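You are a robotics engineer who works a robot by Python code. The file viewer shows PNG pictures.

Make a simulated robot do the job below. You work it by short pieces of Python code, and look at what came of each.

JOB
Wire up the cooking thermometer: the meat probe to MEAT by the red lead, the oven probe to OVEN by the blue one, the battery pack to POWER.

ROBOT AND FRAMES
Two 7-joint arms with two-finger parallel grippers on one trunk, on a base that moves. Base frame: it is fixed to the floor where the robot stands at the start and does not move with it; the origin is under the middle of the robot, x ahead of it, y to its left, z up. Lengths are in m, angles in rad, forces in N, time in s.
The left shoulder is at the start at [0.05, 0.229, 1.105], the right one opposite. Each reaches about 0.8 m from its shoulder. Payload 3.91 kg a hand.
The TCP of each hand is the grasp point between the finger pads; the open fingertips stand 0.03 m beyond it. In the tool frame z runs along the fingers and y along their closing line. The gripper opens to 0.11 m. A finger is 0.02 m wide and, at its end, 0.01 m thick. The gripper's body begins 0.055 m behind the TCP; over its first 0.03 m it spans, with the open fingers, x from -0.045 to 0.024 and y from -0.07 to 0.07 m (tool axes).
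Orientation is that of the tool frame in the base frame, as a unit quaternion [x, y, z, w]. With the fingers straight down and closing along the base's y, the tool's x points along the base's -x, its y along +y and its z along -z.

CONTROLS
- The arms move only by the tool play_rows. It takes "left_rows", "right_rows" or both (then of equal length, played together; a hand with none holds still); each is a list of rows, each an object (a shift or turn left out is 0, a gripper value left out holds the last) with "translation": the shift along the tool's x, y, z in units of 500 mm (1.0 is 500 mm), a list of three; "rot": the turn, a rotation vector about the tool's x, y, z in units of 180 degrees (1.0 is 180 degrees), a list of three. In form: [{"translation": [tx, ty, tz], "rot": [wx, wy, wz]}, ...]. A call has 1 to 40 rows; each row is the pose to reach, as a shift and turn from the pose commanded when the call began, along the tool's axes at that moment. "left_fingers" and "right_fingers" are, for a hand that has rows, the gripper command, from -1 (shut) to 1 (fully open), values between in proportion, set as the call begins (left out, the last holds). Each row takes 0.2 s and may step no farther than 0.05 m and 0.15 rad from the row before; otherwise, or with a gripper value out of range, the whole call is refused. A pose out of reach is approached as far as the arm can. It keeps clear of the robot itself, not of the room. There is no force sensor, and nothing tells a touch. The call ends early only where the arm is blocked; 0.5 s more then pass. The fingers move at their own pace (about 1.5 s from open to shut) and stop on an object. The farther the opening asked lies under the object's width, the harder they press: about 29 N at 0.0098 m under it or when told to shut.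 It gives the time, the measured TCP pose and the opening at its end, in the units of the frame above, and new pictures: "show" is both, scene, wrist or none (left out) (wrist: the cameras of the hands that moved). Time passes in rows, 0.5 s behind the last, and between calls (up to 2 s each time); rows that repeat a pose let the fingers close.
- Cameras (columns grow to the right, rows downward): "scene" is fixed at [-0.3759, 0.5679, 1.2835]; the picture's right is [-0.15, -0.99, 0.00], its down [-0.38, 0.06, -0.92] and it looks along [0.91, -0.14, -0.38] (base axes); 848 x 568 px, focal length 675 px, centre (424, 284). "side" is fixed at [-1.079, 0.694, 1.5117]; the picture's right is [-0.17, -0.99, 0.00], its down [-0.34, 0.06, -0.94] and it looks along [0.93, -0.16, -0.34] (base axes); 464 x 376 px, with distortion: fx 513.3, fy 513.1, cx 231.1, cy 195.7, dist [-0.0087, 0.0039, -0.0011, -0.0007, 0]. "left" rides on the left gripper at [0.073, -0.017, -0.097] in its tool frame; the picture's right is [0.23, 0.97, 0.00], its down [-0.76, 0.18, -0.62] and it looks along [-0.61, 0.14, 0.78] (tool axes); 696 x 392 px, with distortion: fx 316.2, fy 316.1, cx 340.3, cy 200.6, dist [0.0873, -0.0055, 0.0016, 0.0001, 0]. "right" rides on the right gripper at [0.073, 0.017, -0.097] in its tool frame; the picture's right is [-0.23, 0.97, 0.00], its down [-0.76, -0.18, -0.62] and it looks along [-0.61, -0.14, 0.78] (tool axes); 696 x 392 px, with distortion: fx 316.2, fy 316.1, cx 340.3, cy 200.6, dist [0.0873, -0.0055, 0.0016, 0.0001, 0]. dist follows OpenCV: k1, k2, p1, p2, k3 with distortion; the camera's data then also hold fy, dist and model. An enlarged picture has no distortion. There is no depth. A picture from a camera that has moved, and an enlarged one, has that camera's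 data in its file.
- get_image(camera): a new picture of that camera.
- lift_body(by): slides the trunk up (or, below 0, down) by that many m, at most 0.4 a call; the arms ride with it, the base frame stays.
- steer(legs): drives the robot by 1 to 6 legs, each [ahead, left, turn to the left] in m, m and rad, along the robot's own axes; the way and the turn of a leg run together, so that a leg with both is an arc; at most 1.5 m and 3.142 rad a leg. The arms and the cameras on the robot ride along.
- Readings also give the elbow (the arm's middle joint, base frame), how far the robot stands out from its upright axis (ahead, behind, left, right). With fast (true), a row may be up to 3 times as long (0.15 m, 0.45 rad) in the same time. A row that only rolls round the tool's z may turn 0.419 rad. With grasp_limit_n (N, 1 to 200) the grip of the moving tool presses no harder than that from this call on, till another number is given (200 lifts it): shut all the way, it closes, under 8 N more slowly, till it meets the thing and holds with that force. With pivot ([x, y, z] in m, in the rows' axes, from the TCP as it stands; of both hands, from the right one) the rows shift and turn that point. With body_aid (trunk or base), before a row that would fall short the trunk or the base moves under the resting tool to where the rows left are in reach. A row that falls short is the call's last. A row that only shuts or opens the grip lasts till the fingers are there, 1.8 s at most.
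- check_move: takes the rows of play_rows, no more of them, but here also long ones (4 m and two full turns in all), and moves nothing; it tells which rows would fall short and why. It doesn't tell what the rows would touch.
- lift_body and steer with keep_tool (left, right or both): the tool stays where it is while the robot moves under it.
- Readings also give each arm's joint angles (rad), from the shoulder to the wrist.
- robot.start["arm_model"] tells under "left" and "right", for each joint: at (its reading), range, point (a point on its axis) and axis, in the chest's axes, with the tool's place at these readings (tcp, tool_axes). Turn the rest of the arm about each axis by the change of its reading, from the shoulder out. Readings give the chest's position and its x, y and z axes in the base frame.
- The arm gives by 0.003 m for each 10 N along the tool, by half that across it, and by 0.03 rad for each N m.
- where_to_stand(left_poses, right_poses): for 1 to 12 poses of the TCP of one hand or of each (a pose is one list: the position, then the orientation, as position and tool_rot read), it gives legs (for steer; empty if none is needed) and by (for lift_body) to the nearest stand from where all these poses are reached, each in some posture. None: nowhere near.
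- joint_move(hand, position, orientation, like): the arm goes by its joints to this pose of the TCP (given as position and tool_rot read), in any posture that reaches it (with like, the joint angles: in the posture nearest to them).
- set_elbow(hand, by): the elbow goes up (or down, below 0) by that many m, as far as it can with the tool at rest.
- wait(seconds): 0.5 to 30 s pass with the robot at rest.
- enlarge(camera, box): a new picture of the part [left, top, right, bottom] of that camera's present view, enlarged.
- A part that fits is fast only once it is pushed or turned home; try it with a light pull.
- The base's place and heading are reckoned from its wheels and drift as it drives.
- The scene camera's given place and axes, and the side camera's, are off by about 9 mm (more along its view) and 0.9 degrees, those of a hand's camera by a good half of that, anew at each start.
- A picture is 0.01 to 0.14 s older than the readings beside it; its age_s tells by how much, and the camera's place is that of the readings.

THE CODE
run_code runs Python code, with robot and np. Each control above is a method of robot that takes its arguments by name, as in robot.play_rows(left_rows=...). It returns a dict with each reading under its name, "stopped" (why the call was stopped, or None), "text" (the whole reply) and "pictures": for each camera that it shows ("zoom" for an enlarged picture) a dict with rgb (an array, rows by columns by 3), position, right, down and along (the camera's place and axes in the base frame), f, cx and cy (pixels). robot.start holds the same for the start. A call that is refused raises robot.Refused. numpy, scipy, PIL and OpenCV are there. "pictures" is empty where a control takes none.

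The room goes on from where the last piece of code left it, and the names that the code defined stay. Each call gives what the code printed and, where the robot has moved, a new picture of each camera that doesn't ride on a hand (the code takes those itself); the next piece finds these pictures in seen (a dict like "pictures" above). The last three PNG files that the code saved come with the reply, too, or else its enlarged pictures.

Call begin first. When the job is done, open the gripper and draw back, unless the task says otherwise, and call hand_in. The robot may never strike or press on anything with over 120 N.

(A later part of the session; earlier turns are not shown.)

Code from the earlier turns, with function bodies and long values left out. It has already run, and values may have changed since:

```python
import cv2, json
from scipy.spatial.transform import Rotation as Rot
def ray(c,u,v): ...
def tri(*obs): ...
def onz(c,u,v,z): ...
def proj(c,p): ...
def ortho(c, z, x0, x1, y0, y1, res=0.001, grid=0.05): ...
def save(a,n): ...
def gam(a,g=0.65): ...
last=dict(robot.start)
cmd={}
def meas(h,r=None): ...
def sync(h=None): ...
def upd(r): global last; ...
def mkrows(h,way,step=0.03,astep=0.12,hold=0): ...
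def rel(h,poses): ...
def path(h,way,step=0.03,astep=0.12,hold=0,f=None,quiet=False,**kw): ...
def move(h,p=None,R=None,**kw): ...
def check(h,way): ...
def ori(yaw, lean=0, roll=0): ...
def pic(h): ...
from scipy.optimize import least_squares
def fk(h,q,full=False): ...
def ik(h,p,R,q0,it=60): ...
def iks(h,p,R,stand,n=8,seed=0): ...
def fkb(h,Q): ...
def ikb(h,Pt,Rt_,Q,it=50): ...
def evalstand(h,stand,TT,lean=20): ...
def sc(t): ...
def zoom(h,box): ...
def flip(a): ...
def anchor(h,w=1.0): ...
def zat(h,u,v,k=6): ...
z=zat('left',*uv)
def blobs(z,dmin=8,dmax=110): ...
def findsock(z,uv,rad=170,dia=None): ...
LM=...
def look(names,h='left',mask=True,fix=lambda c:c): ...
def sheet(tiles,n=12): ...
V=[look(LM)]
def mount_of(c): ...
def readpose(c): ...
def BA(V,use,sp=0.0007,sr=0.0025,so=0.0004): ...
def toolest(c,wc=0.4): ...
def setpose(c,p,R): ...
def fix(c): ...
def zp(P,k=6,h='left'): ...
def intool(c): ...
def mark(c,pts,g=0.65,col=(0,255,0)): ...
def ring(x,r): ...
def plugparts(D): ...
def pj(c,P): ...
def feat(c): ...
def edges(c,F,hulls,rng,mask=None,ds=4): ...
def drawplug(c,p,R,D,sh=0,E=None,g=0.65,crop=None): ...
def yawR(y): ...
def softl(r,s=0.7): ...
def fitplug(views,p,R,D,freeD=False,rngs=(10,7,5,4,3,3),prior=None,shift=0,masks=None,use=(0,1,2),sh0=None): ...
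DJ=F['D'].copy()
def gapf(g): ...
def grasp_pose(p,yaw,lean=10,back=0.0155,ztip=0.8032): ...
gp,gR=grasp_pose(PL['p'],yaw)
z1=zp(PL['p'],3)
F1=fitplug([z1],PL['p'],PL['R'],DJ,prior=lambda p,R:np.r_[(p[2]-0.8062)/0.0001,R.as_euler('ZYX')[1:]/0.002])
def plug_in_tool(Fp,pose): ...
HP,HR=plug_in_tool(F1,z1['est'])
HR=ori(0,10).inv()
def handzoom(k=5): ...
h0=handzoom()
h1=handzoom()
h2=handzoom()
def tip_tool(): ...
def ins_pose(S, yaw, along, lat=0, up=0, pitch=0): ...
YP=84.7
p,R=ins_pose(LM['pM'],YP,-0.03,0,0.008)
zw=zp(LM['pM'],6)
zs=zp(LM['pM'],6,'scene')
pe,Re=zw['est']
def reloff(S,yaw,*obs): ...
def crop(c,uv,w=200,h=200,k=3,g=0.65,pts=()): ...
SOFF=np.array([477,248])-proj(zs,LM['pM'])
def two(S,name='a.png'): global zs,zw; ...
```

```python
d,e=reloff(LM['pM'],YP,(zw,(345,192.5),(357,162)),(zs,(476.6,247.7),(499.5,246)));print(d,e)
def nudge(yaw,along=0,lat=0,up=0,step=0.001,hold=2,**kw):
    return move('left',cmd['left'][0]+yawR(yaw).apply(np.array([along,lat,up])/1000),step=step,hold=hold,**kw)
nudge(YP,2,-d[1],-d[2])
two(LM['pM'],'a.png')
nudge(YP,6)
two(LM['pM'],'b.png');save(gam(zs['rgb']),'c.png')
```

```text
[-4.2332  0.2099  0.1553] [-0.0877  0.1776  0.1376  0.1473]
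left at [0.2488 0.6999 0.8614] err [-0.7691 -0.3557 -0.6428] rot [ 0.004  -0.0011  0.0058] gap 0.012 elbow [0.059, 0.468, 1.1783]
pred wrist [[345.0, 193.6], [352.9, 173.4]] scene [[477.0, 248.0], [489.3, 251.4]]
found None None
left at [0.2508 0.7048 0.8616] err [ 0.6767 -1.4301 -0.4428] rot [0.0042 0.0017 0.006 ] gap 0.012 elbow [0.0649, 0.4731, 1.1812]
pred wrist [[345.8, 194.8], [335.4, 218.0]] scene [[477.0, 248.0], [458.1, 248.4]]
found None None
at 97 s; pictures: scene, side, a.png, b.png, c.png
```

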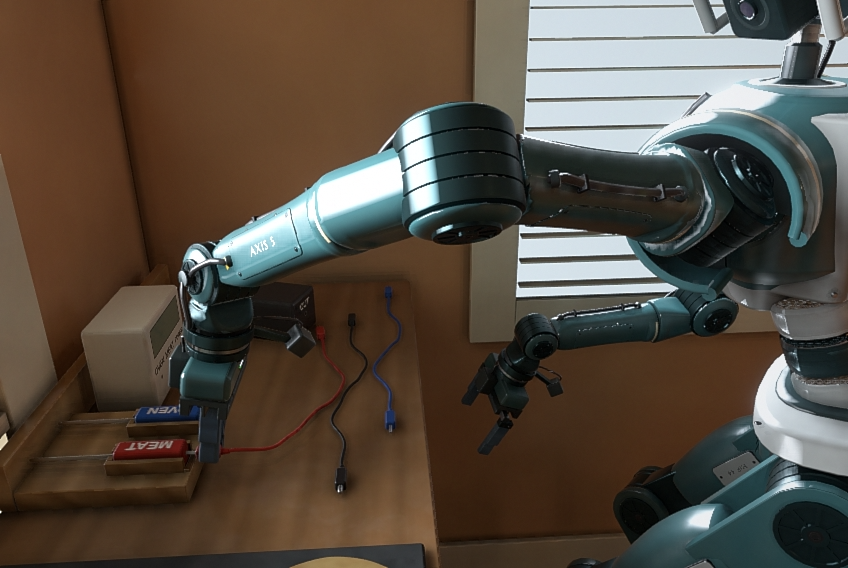

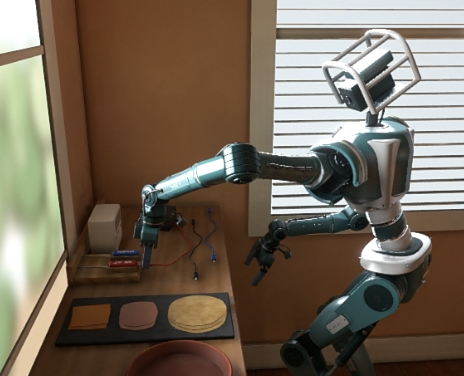

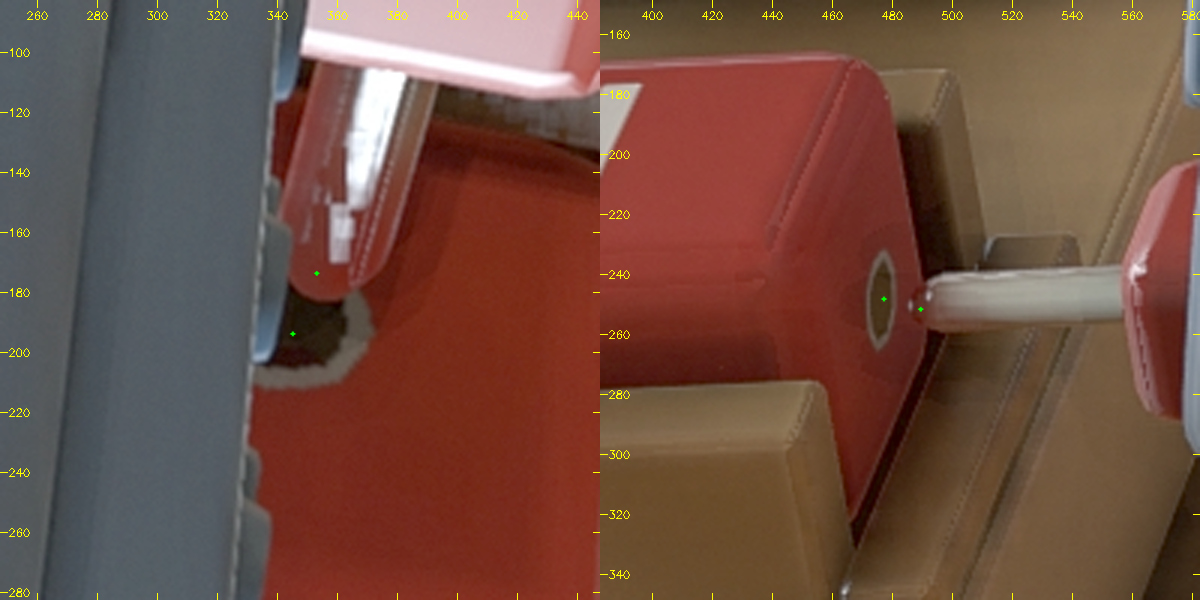

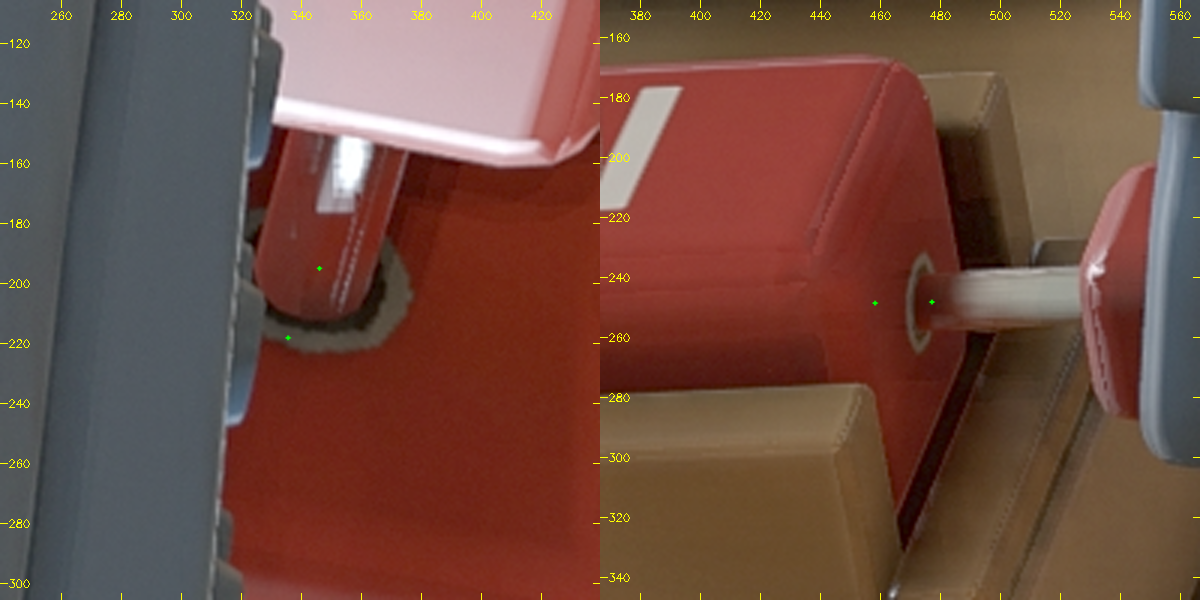

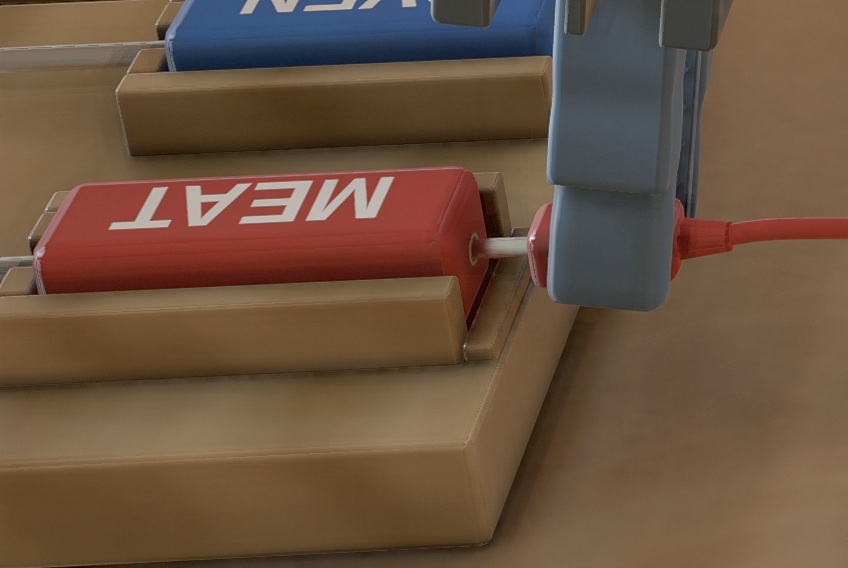

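```python
def strip(S,w=360,h=220):
    global zw,zs
    zw=zp(S,6);zs=zp(S,6,'scene')
    return np.hstack([crop(zw,proj(zw,S)+[0,-20],240,h,k=2),crop(zs,proj(zs,S)+SOFF+[40,0],w,h,k=2)])
ims=[]
for s in (5,4,2):
    nudge(YP,s);ims.append(strip(LM['pM']))
save(np.vstack(ims),'a.png')
```

```text
left at [0.2501 0.7092 0.8632] err [-0.4852 -2.0087  1.1572] rot [-0.0001  0.001   0.0003] gap 0.012 elbow [0.0667, 0.4727, 1.1795]
left at [0.2511 0.7111 0.8627] err [ 0.1453 -4.0916  0.6572] rot [-0.0072  0.0026  0.0018] gap 0.012 elbow [0.0716, 0.4746, 1.1786]
left at [0.2502 0.7125 0.8629] err [-0.9394 -4.683   0.8572] rot [-0.0128  0.0028  0.0018] gap 0.012 elbow [0.0746, 0.4749, 1.1788]
at 101 s; pictures: scene, side, a.png
```

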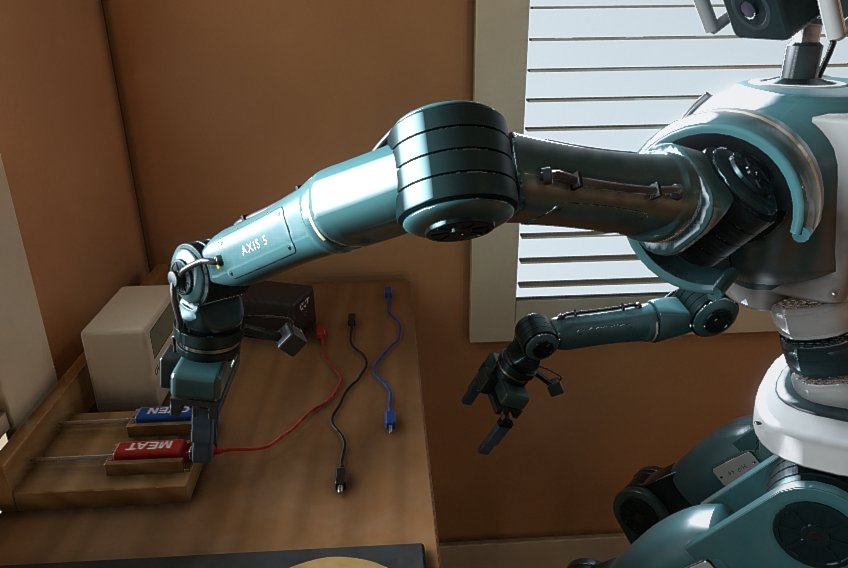

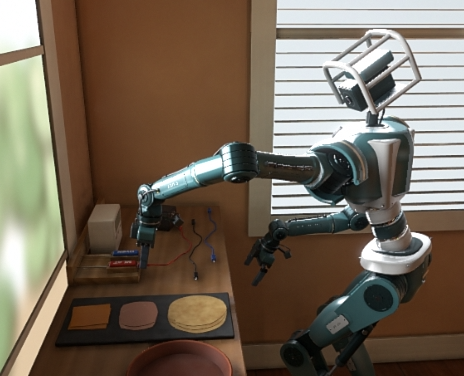

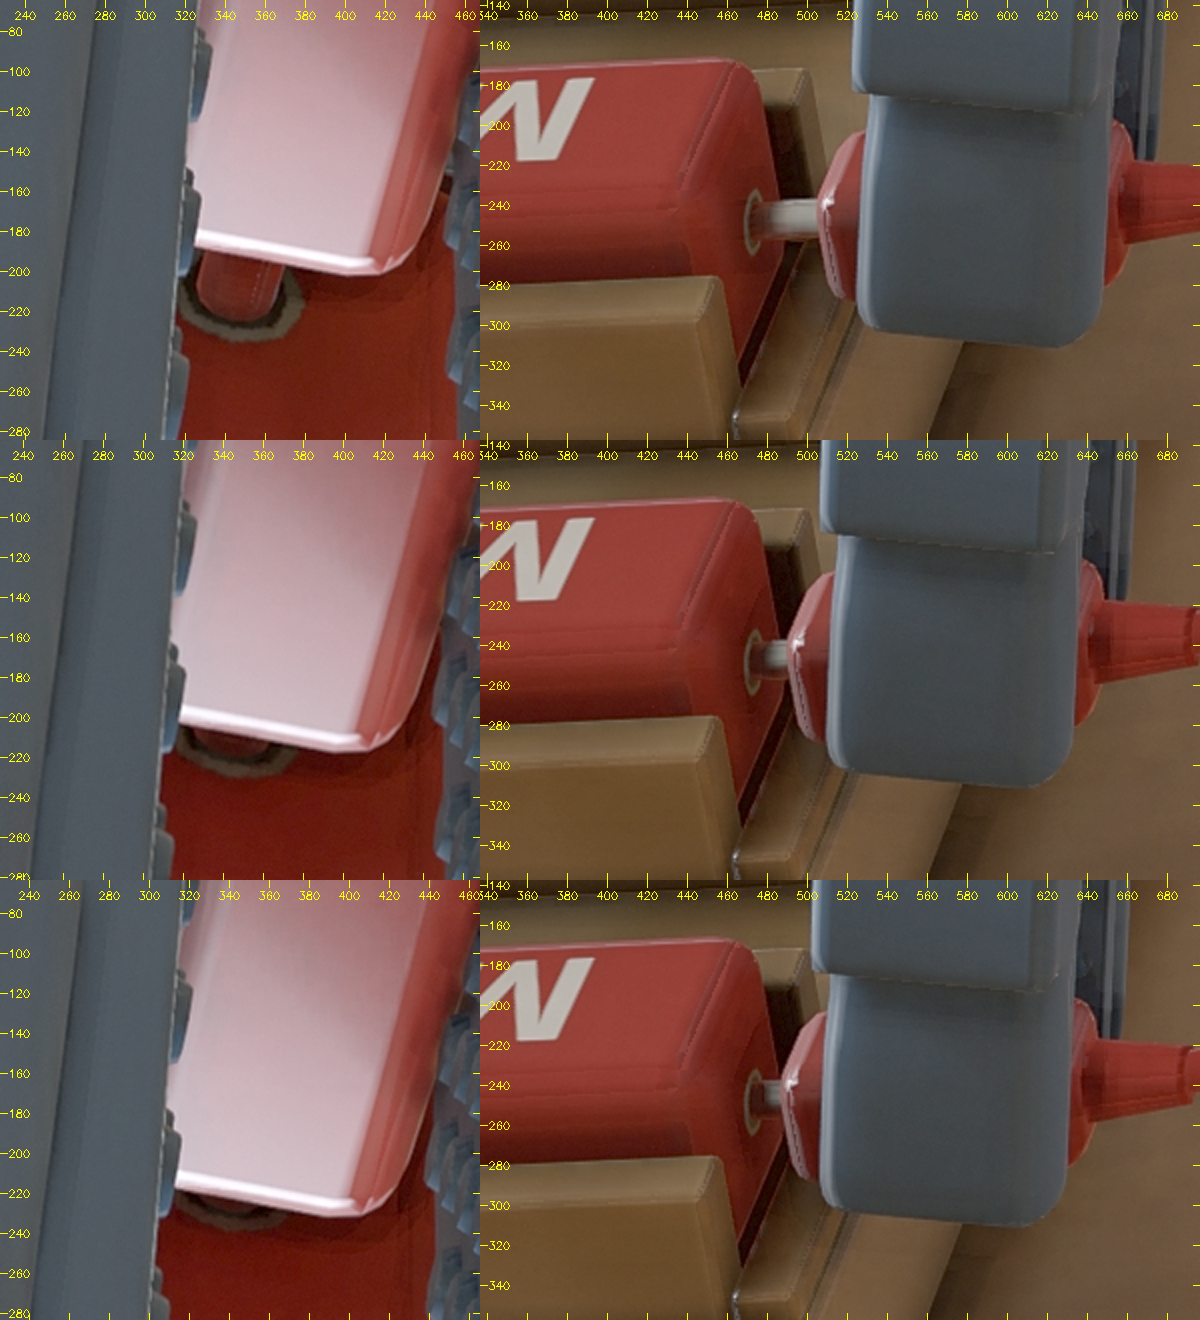

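```python
def push(yaw,along=0,lat=0,up=0,pitch=0,dyaw=0,step=0.001,hold=2,lim=0.02):
    # shift the plug's front face, and turn about it (pitch>0: nose up), mm and rad
    p,R=cmd['left'];piv=p+R.apply(HP);dR=Rot.from_rotvec(yawR(yaw).apply([0,-pitch,dyaw]))
    R2=dR*R;p2=piv+yawR(yaw).apply(np.array([along,lat,up])/1000)-R2.apply(HP)
    poses=mkrows('left',[(p2,R2)],step,0.01,hold)
    r=upd(robot.play_rows(left_rows=rel('left',poses)));cmd['left']=poses[-1]
    pm,Rm=meas('left');e=yawR(yaw).inv().apply(pm-p2)*1000;er=yawR(yaw).inv().apply((Rm*R2.inv()).as_rotvec())
    print('lag along,lat,up',e.round(1),'rot',er.round(4),'gap',r['left_finger_gap'])
    if r['stopped']: print(r['text']);raise RuntimeError('stopped')
ims=[]
for s,pt in ((2,0.015),(2,0.008)):
    push(YP,s,pitch=pt);ims.append(strip(LM['pM']))
save(np.vstack(ims),'a.png')
```

```text
lag along,lat,up [-3.2 -0.   0.8] rot [0.0026 0.011  0.0004] gap 0.012
lag along,lat,up [-5.  -0.7 -0.1] rot [0.0039 0.0149 0.0034] gap 0.012
at 103 s; pictures: scene, side, a.png
```

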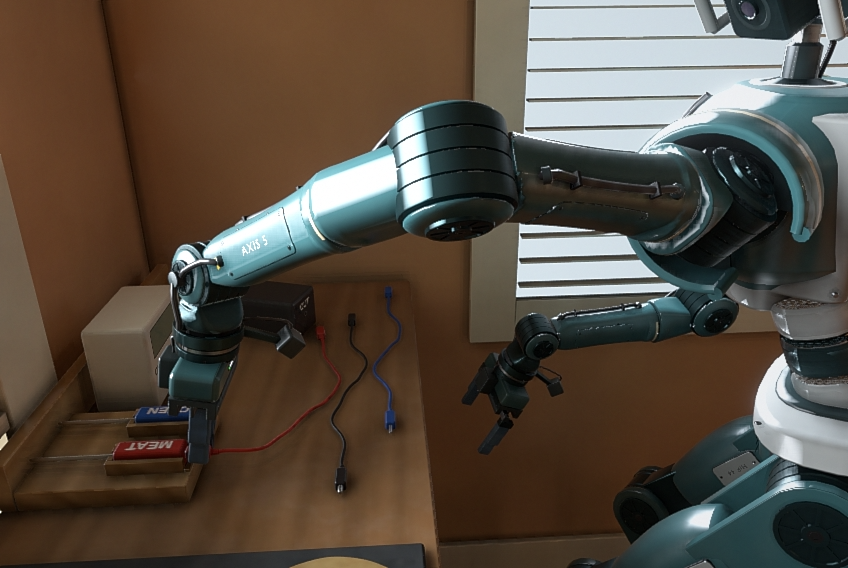

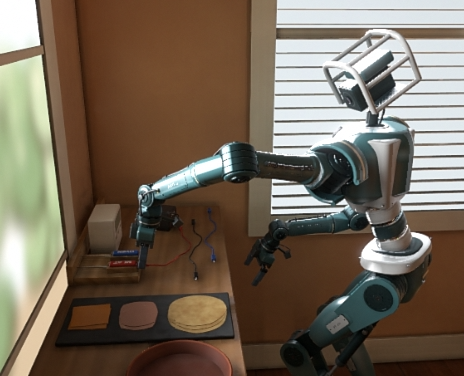

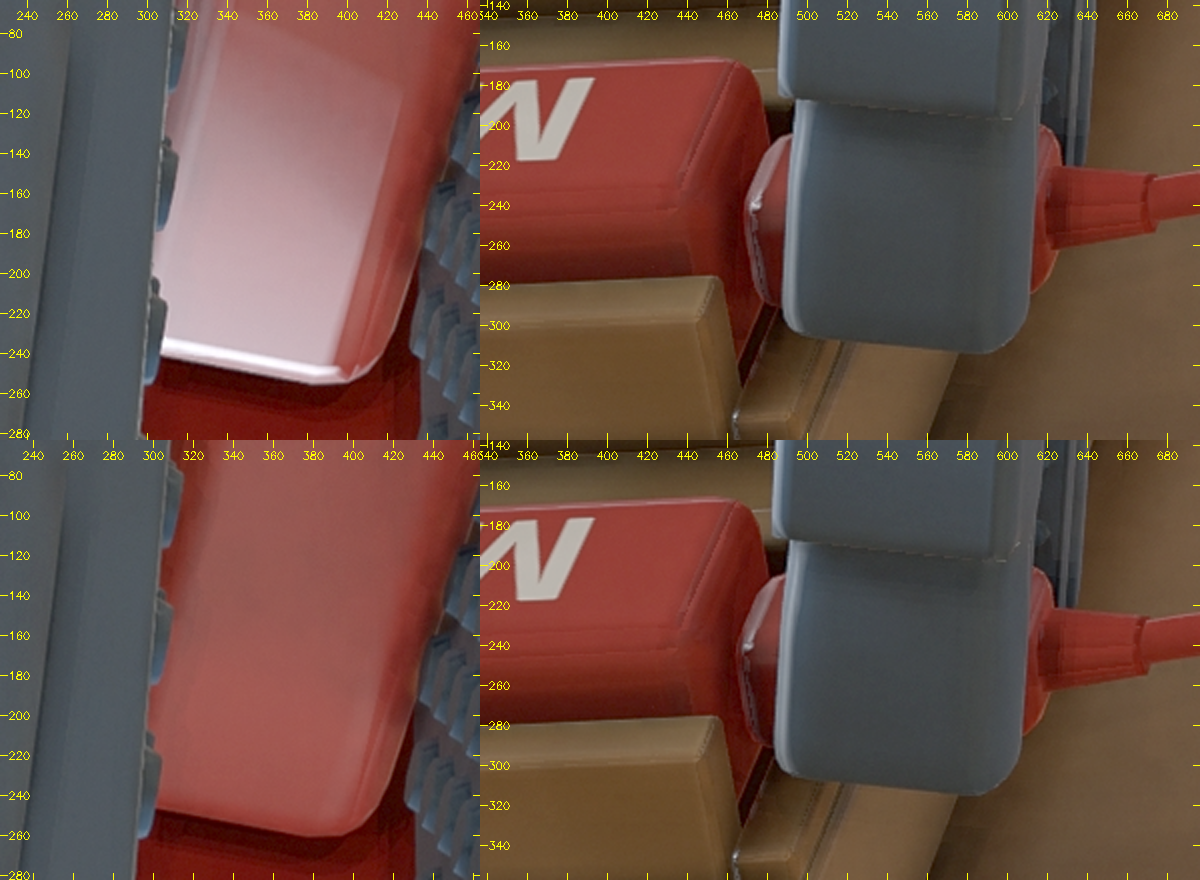

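```python
ims=[]
push(YP,2,pitch=0.006);ims.append(strip(LM['pM'],h=160))
push(YP,-5.5,pitch=-0.027);ims.append(strip(LM['pM'],h=160))
push(YP,-2.5);ims.append(strip(LM['pM'],h=160))
save(np.vstack(ims),'a.png')
```

```text
lag along,lat,up [-6.8 -0.8  0.2] rot [0.0052 0.0223 0.0035] gap 0.012
lag along,lat,up [-1.8 -0.6 -0.3] rot [-0.0048 -0.0009  0.0026] gap 0.012
lag along,lat,up [-0.3 -0.6  0.1] rot [-0.0033 -0.0022  0.0027] gap 0.012
at 106 s; pictures: scene, side, a.png
```

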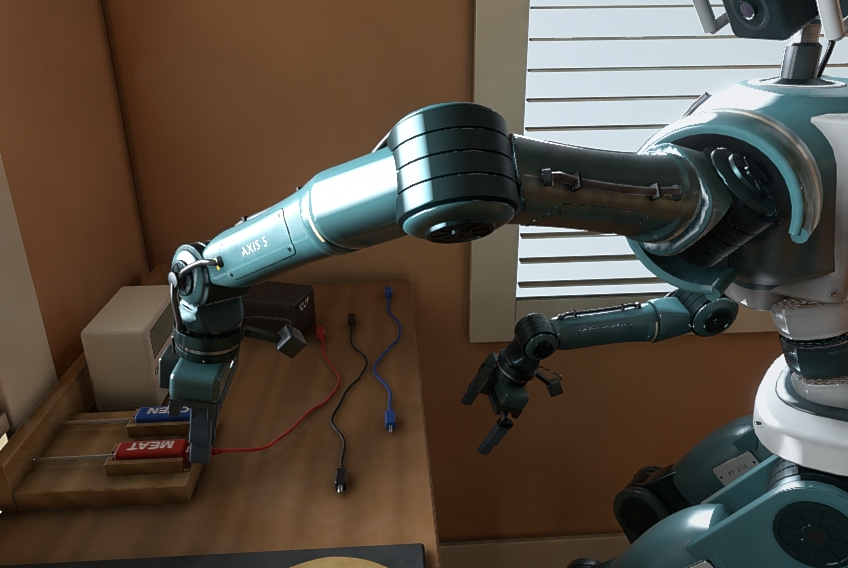

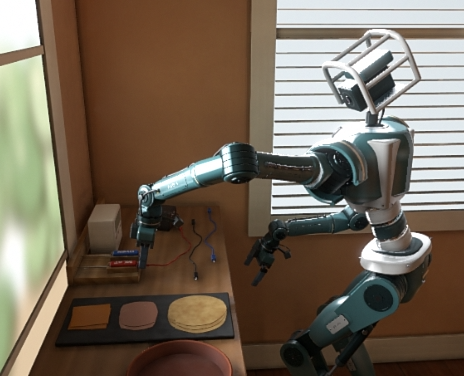

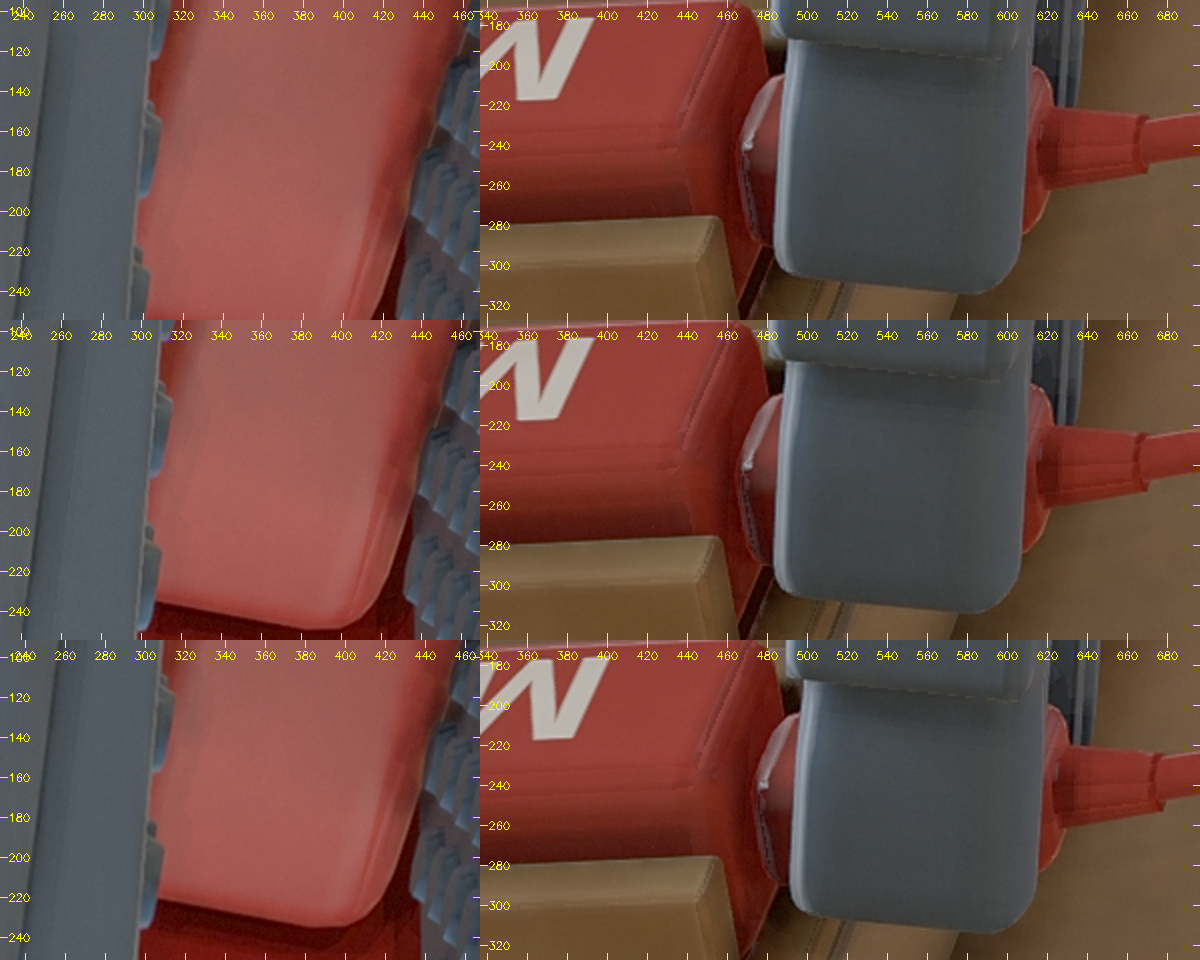

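```python
push(YP,1.2)
move('left',f=gapf(0.026),hold=5)
move('left',cmd['left'][0]+[0,-0.004,0.05],step=0.01)
zs=zp(LM['pM'],5,'scene');save(gam(zs['rgb']),'a.png')
move('left',(0.50,0.57,0.93),ori(40,5),f=1,hold=2)
c=fix(pic('left'));save(gam(c['rgb']),'b.png')
save(gam(ortho(c,0.8062,0.40,0.75,0.45,0.72,res=0.0004,grid=0.02)),'c.png')
```

```text
lag along,lat,up [-0.3 -0.7  1.1] rot [-0.0048 -0.0009  0.0026] gap 0.012
left at [0.2518 0.7162 0.8631] err [ 0.7394 -0.1336  1.0995] rot [ 0.0019 -0.0035  0.0027] gap 0.026 elbow [0.0701, 0.4752, 1.1781]
left at [0.2503 0.71   0.9109] err [-0.7606 -2.3336 -1.1005] rot [ 0.0019 -0.0035  0.0027] gap 0.026 elbow [0.0568, 0.4652, 1.1892]
left at [0.4992 0.5693 0.9298] err [-0.8 -0.7 -0.2] rot [ 0.0009 -0.0018 -0.0015] gap 0.1101 elbow [0.2173, 0.4789, 1.2352]
at 113 s; pictures: scene, side, a.png, b.png, c.png
```

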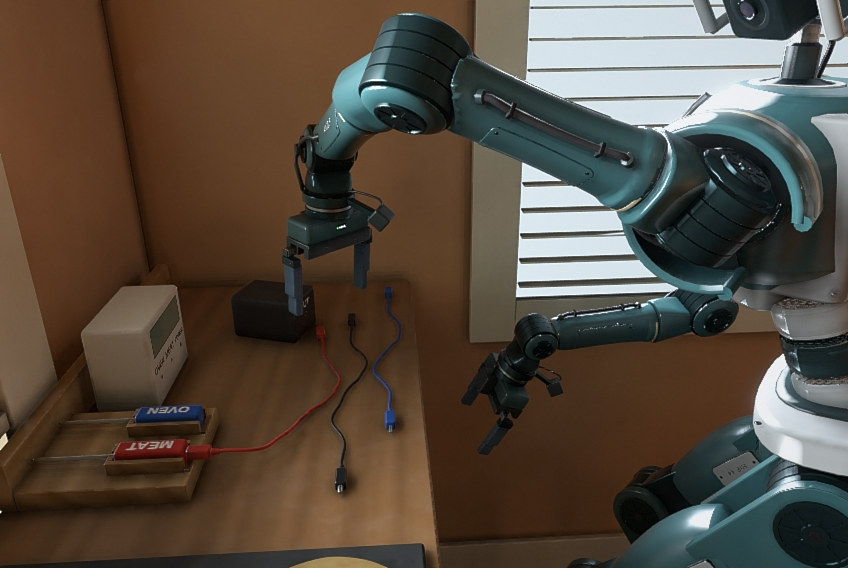

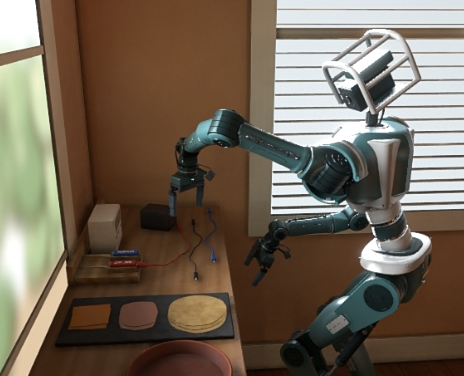

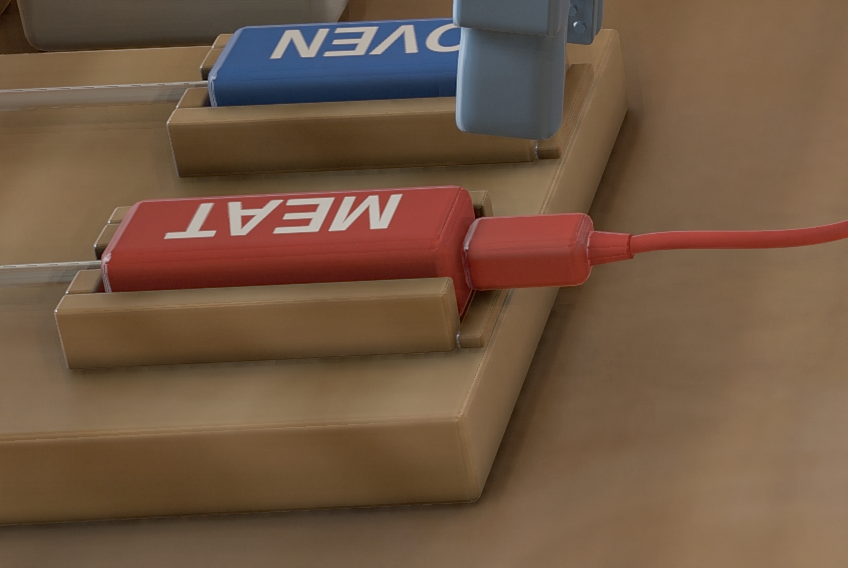

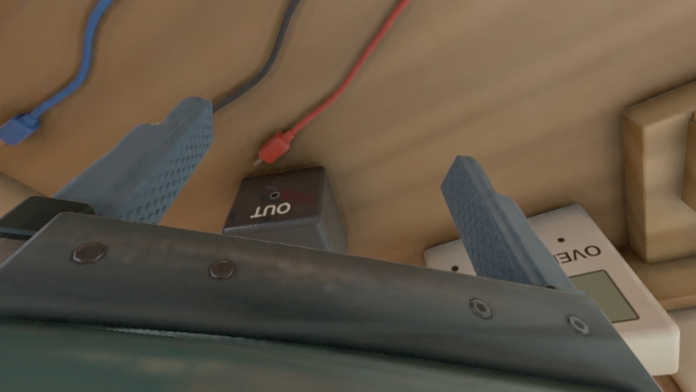

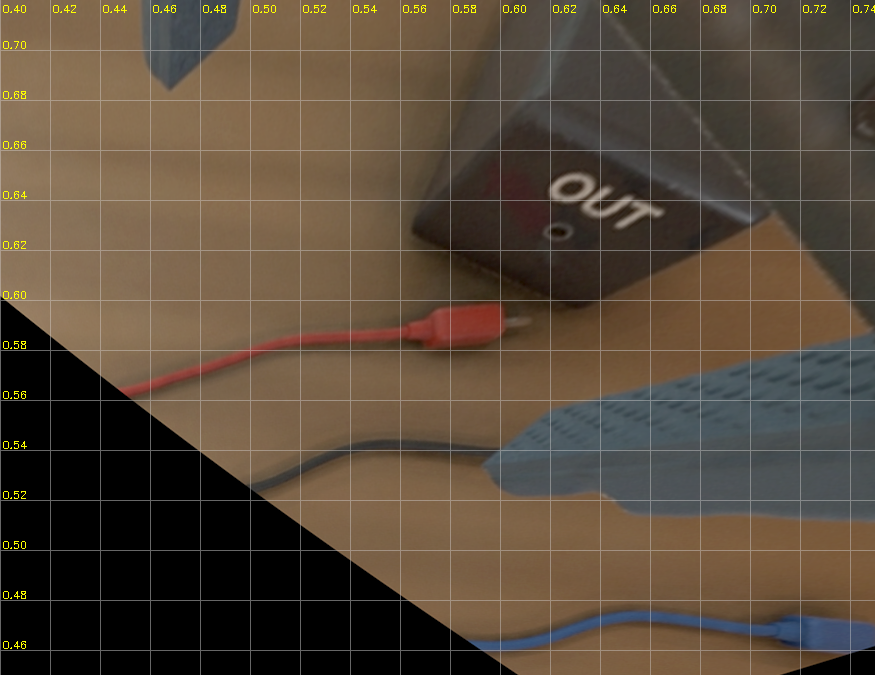

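```python
move('left',(0.543,0.587,0.87),ori(3,0),f=gapf(0.02),hold=4)
c=fix(pic('left'));save(gam(c['rgb']),'a.png')
z=zp((0.55,0.587,0.804),2.5);save(mark(z,[(0.543,0.587,0.8035),(0.553,0.5875,0.8035),(0.533,0.5865,0.8035)]),'b.png')
```

```text
time: 114.4
left_position: [0.5238, 0.58, 0.8964]
left_tool_rot: [-0.156, 0.988, 0.005, 0.017]
left_finger_gap: 0.0236
left_joint angles: [-1.159, 2.562, 0.784, 1.347, 2.061, -1.115, 0.047]
left_elbow: [0.2518, 0.4896, 1.1981]
left hand out of reach, approached as far as the arm can: row 4 (row 4: joint 1, 2 at its end (1 is at the shoulder); short by 0.007 m and 0.052 rad)
right_position: [0.6043, 0.3176, 0.6082]
right_tool_rot: [0.719, -0.653, -0.079, -0.226]
right_finger_gap: 0.1099
right_joint angles: [0.239, 0.047, -0.841, 1.407, -0.01, -1.1, -0.003]
right_elbow: [0.576, -0.0635, 0.8043]
left joints allow a turn about the tool's z of: [2.967, -2.967]
trunk travel left (down, up): [-0.325, 0.178]
robot x, y, heading: [0.316, 0.0017, 0.793]
stands out: [0.602, 0.295, 0.461, 0.296]
chest position: [0.3186, -0.0001, 1.1043]
chest axes: [[0.7046, 0.7096, 0.0], [-0.7096, 0.7046, -0.0001], [-0.0001, 0.0, 1.0]]
off [-0.0192 -0.007   0.0264] [ 0.0109 -0.0338  0.2608]
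Traceback (most recent call last):
  File "code32", line 2, in <module>
    move('left',(0.543,0.587,0.87),ori(3,0),f=gapf(0.02),hold=4)
    ~~~~^^^^^^^^^^^^^^^^^^^^^^^^^^^^^^^^^^^^^^^^^^^^^^^^^^^^^^^^
  File "code4", line 43, in move
    return path(h,[(cmd[h][0] if p is None else p,cmd[h][1] if R is None else R)],**kw)
  File "code4", line 39, in path
    print(r['text']);print('off',e,er);sync(h);raise RuntimeError('move fell short')
                                               ^^^^^^^^^^^^^^^^^^^^^^^^^^^^^^^^^^^^^
RuntimeError: move fell short
at 114 s; pictures: scene, side
```

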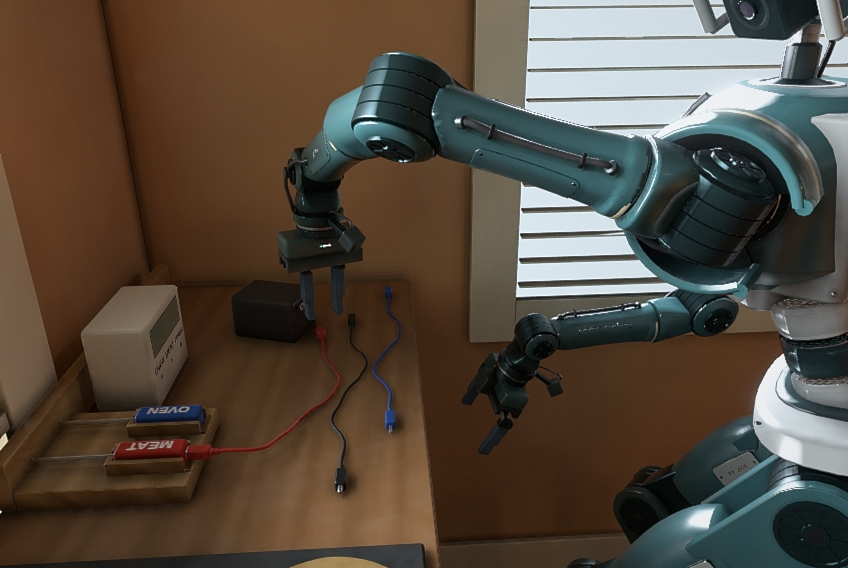

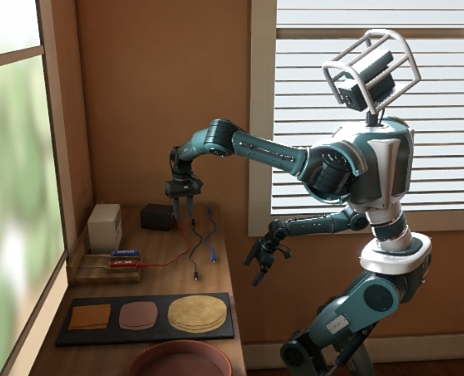

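```python
move('left',(0.42,0.55,0.98),ori(45,10))
r=upd(robot.set_elbow(hand='left',by=-0.12));print(r['text'])
```

```text
left at [0.4213 0.5466 0.977 ] err [ 1.3 -3.4 -3. ] rot [ 0.0048 -0.0077 -0.0022] gap 0.0206 elbow [0.1141, 0.4606, 1.2487]
time: 117.3
left_position: [0.4216, 0.5464, 0.977]
left_tool_rot: [-0.383, 0.919, 0.035, 0.085]
left_finger_gap: 0.0206
left_joint angles: [-1.173, 2.019, 1.264, 1.894, 1.625, -1.435, 0.754]
left_elbow: [0.099, 0.4904, 1.1633]
left hand out of reach, approached as far as the arm can: row 1
right_position: [0.6044, 0.3176, 0.6079]
right_tool_rot: [0.719, -0.653, -0.079, -0.226]
right_finger_gap: 0.1099
right_joint angles: [0.239, 0.045, -0.843, 1.396, -0.012, -1.091, -0.003]
right_elbow: [0.5764, -0.0626, 0.8103]
trunk travel left (down, up): [-0.325, 0.178]
robot x, y, heading: [0.316, 0.0017, 0.793]
stands out: [0.494, 0.295, 0.567, 0.296]
chest position: [0.3169, 0.0012, 1.1082]
chest axes: [[0.7046, 0.7096, 0.0], [-0.7096, 0.7046, 0.0001], [0.0, -0.0001, 1.0]]
at 117 s; pictures: scene, side
```

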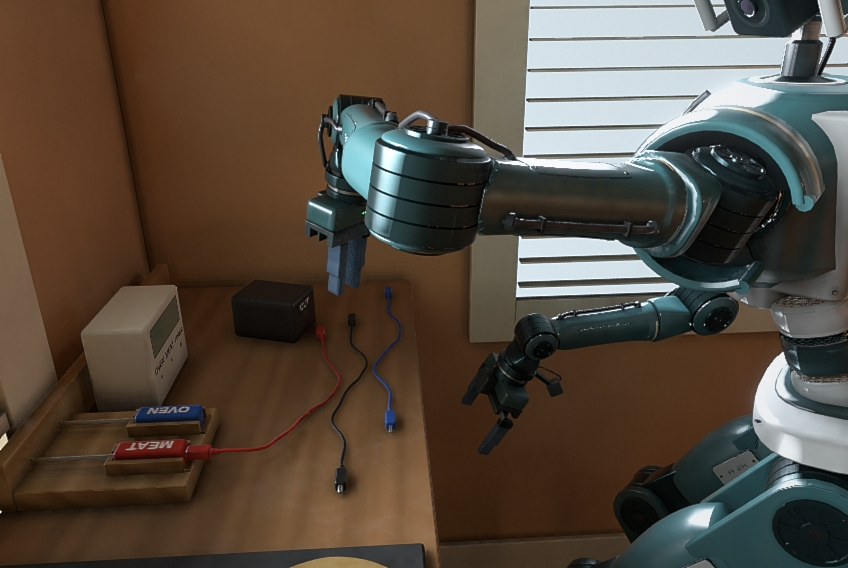

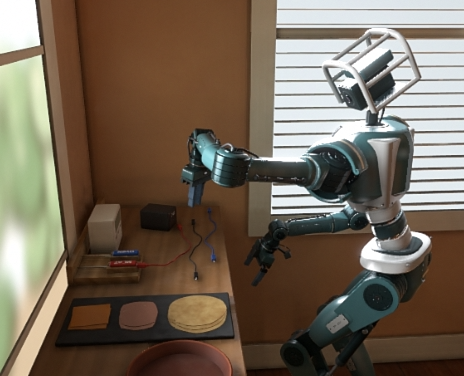

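```python
def chestT():
    return np.array(last['chest position']),np.array(last['chest axes']).T
def fkw(h,q):
    o,Rc=chestT();P,R,pts,_=fk(h,np.array(q),True);return o+Rc@P,Rc@R,pts@Rc.T+o
def ikw(h,p,R,seed):
    o,Rc=chestT();Q,m,el=ikb(h,(Rc.T@(np.array(p)-o))[None],(Rc.T@R.as_matrix())[None],np.array([seed],float));return Q[0],m[0]
move('left',(0.33,0.54,1.08),ori(55,10))
q0=np.array(last['left_joint angles']);q1,m=ikw('left',(0.36,0.55,1.08),ori(55,10),[1.4,1.2,-1.5,1.8,1.5,-1.4,0.7]);print(q0,q1,m)
for t in np.linspace(0,1,7):
    P,R,pts=fkw('left',q0+(q1-q0)*t);print(P,pts[3],R[:,2])
```

```text
left at [0.33   0.5376 1.077 ] err [ 0.  -2.4 -3. ] rot [ 0.0055 -0.0031 -0.0003] gap 0.0206 elbow [0.0277, 0.4518, 1.172]
[-0.691  1.827  1.114  1.976  1.787 -1.728  0.803] [ 2.2207  1.2275 -1.8148  1.8782  1.7607 -1.7384  0.8119] 0.2687680731757105
[0.3306 0.5374 1.0781] [0.0292 0.4542 1.1744] [ 0.1051  0.1496 -0.9831]
[0.2843 0.5567 1.0745] [-0.0053  0.4324  1.1613] [ 0.1228  0.1405 -0.9824]
[0.2678 0.5626 1.0562] [-0.0191  0.4255  1.131 ] [ 0.1867  0.0812 -0.979 ]
[0.2856 0.5597 1.0391] [-0.0091  0.4356  1.1044] [ 0.2465  0.0124 -0.9691]
[0.3223 0.5518 1.0367] [0.0172 0.4554 1.1002] [ 0.2553 -0.0223 -0.9666]
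[0.3537 0.5454 1.0513] [0.0452 0.4716 1.1262] [ 0.2009  0.018  -0.9794]
[0.36 0.55 1.08] [0.0593 0.4704 1.1764] [ 0.0996  0.1422 -0.9848]
at 119 s; pictures: scene, side
```

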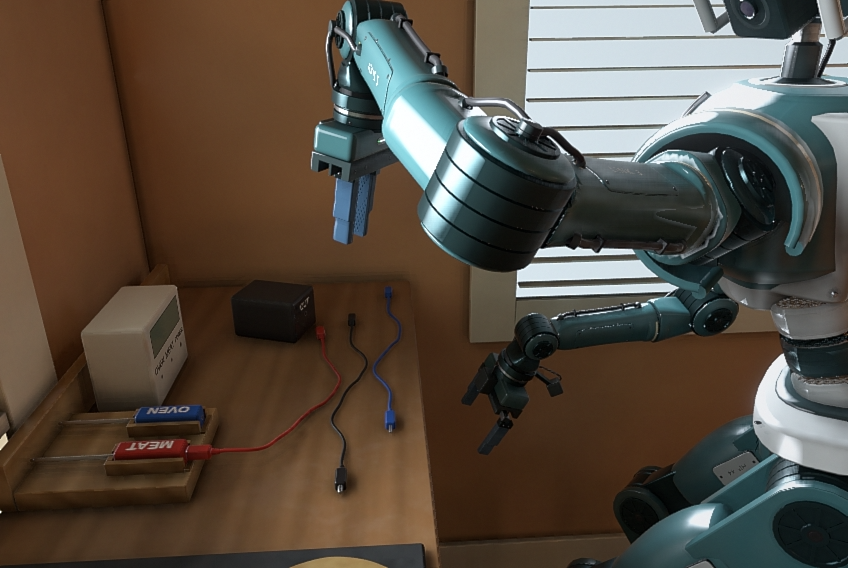

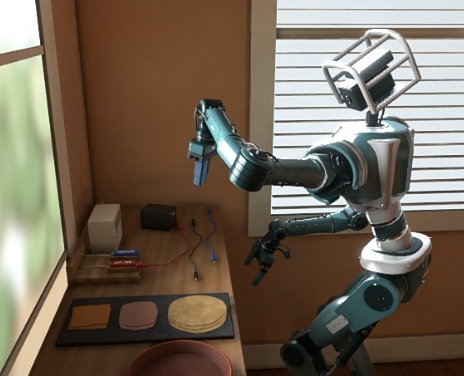

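```python
def jmove(h,p,R,like):
    r=upd(robot.joint_move(hand=h,position=list(map(float,p)),orientation=R.as_quat().tolist(),like=list(map(float,like))));cmd[h]=(np.array(p,float),R)
    print(r[h+'_joint angles'],(meas(h)[0]-p)*1000,r[h+'_elbow'])
jmove('left',(0.36,0.55,1.08),ori(55,10),q1)
move('left',(0.50,0.57,0.95),ori(20,0));print(last['left_joint angles'])
move('left',(0.543,0.587,0.87),ori(3,0),f=gapf(0.02),hold=4);print(last['left_joint angles'])
c=fix(pic('left'));save(gam(c['rgb']),'a.png')
z=zp((0.55,0.587,0.804),2.5);save(mark(z,[(0.543,0.587,0.8035),(0.553,0.5875,0.8035),(0.533,0.5865,0.8035)]),'b.png')
```

```text
[2.138, 1.23, -1.714, 1.874, 1.742, -1.765, 0.815] [ 0.3 -0.1 -0.4] [0.0604, 0.4724, 1.1656]
left at [0.4994 0.5681 0.949 ] err [-0.6 -1.9 -1. ] rot [-0.002  -0.0003 -0.0013] gap 0.0206 elbow [0.2066, 0.5048, 1.1515]
[1.785, 0.782, -1.796, 1.438, 1.733, -1.518, 0.194]
left at [0.5428 0.5872 0.8697] err [-0.2  0.2 -0.3] rot [0.002  0.0001 0.0016] gap 0.0206 elbow [0.2621, 0.4961, 1.1129]
[1.634, 0.616, -1.833, 1.194, 1.702, -1.382, -0.175]
at 128 s; pictures: scene, side, a.png, b.png
```

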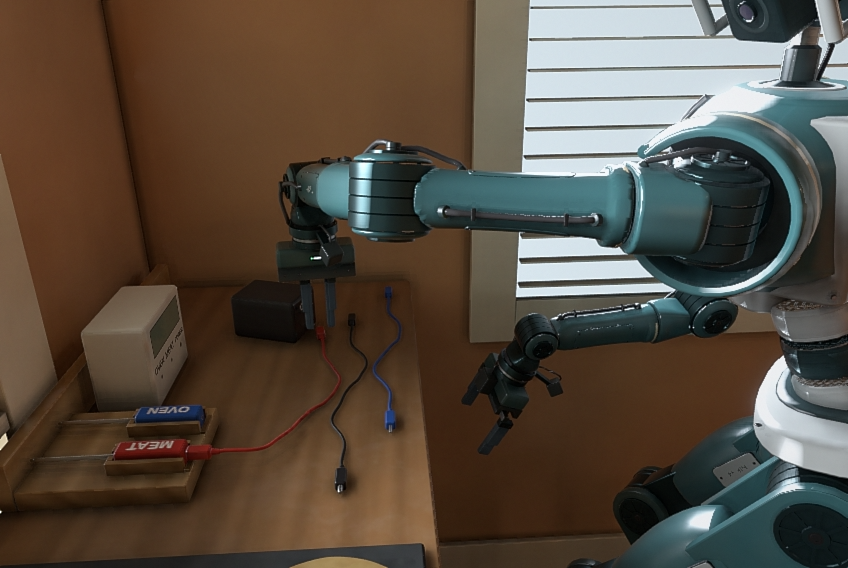

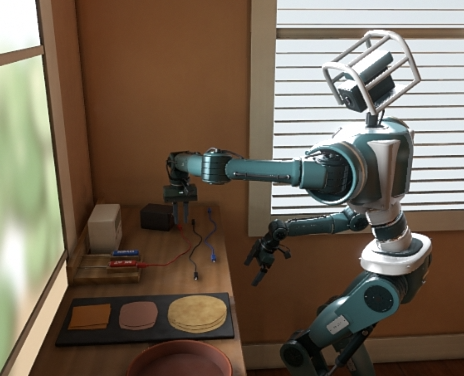

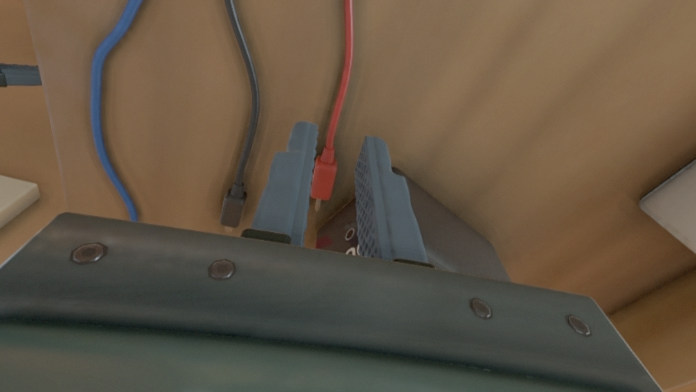

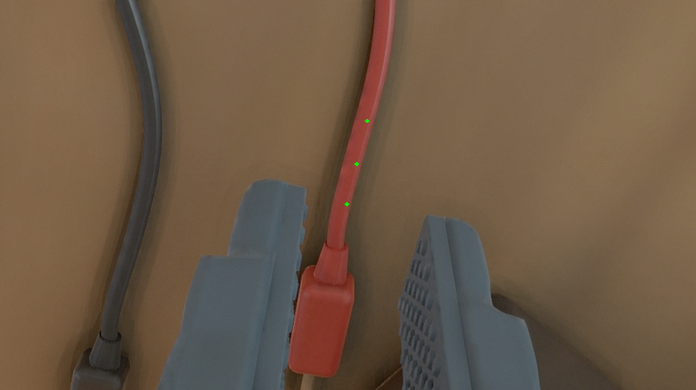

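```python
move('left',(0.545,0.5865,0.8315),ori(3,0),step=0.008,hold=2)
move('left',f=-1,hold=6)
z=zp((0.55,0.587,0.804),2.5);save(gam(z['rgb']),'a.png')
path('left',[((0.54,0.586,0.835),ori(3,0)),((0.495,0.588,0.835),ori(8,0)),((0.455,0.615,0.835),ori(38,0)),((0.455,0.615,0.8322),ori(38,0))],step=0.008,astep=0.06,hold=2)
z=zp((0.47,0.625,0.804),2.5);save(gam(z['rgb']),'b.png')
```

```text
left at [0.5456 0.5847 0.8324] err [ 0.6 -1.8  0.9] rot [0.002  0.0001 0.0016] gap 0.0206 elbow [0.2677, 0.498, 1.0923]
left at [0.5453 0.5849 0.832 ] err [ 0.3 -1.6  0.5] rot [0.002  0.0001 0.0016] gap 0.0027 elbow [0.2677, 0.498, 1.0923]
left at [0.4543 0.6157 0.8324] err [-0.7  0.7  0.2] rot [0.    0.    0.003] gap 0.0027 elbow [0.1866, 0.5064, 1.104]
at 136 s; pictures: scene, side, a.png, b.png
```

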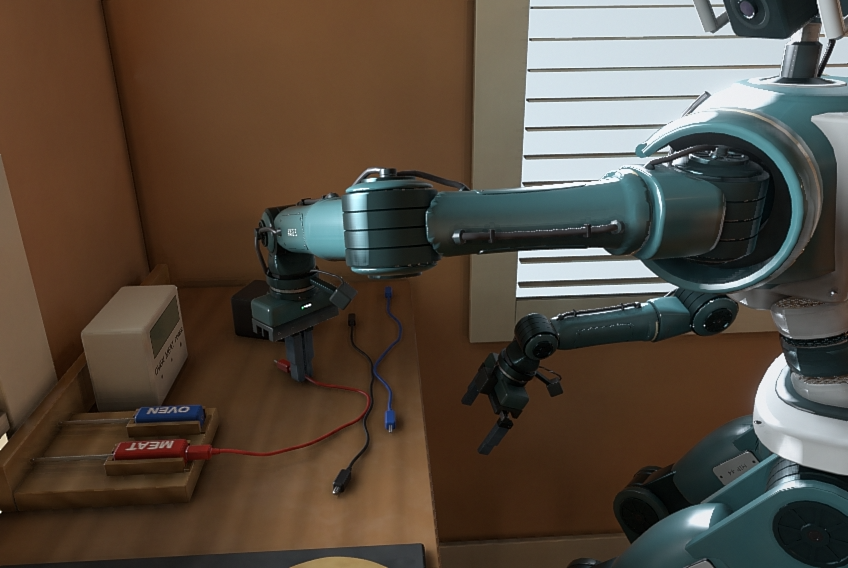

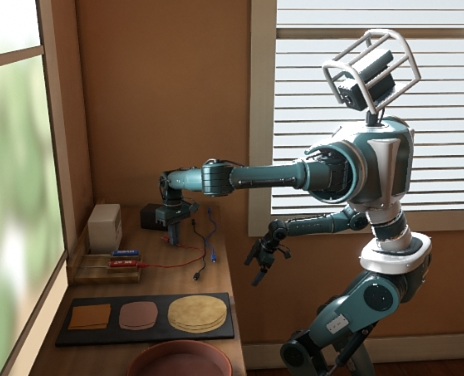

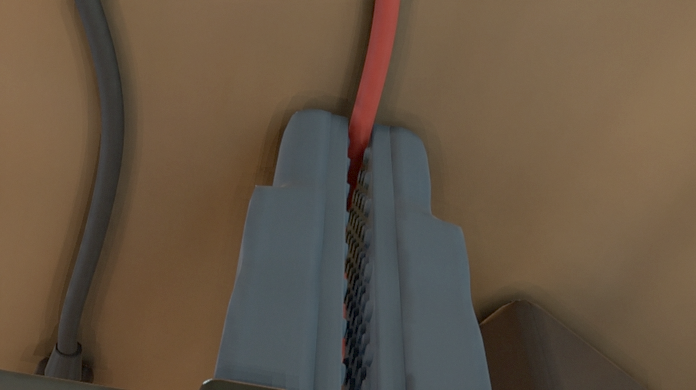

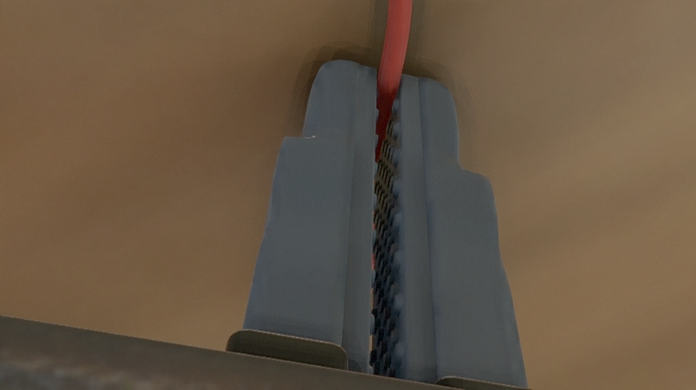

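```python
move('left',f=gapf(0.012),hold=4)
move('left',f=gapf(0.04),hold=4)
move('left',(0.47,0.63,0.89),ori(35,5),f=gapf(0.09),hold=3)
c=fix(pic('left'));save(gam(c['rgb']),'a.png')
save(gam(ortho(c,0.8062,0.40,0.62,0.54,0.72,res=0.0003,grid=0.02)),'b.png')
```

```text
left at [0.4539 0.6148 0.833 ] err [-1.1 -0.2  0.8] rot [0.    0.    0.003] gap 0.0119 elbow [0.1866, 0.5064, 1.104]
left at [0.4539 0.6148 0.833 ] err [-1.1 -0.2  0.8] rot [0.    0.    0.003] gap 0.0396 elbow [0.1866, 0.5064, 1.104]
left at [0.469  0.629  0.8901] err [-1.  -1.   0.1] rot [ 0.0027  0.0042 -0.0026] gap 0.0902 elbow [0.1803, 0.5083, 1.1219]
at 140 s; pictures: scene, side, a.png, b.png
```

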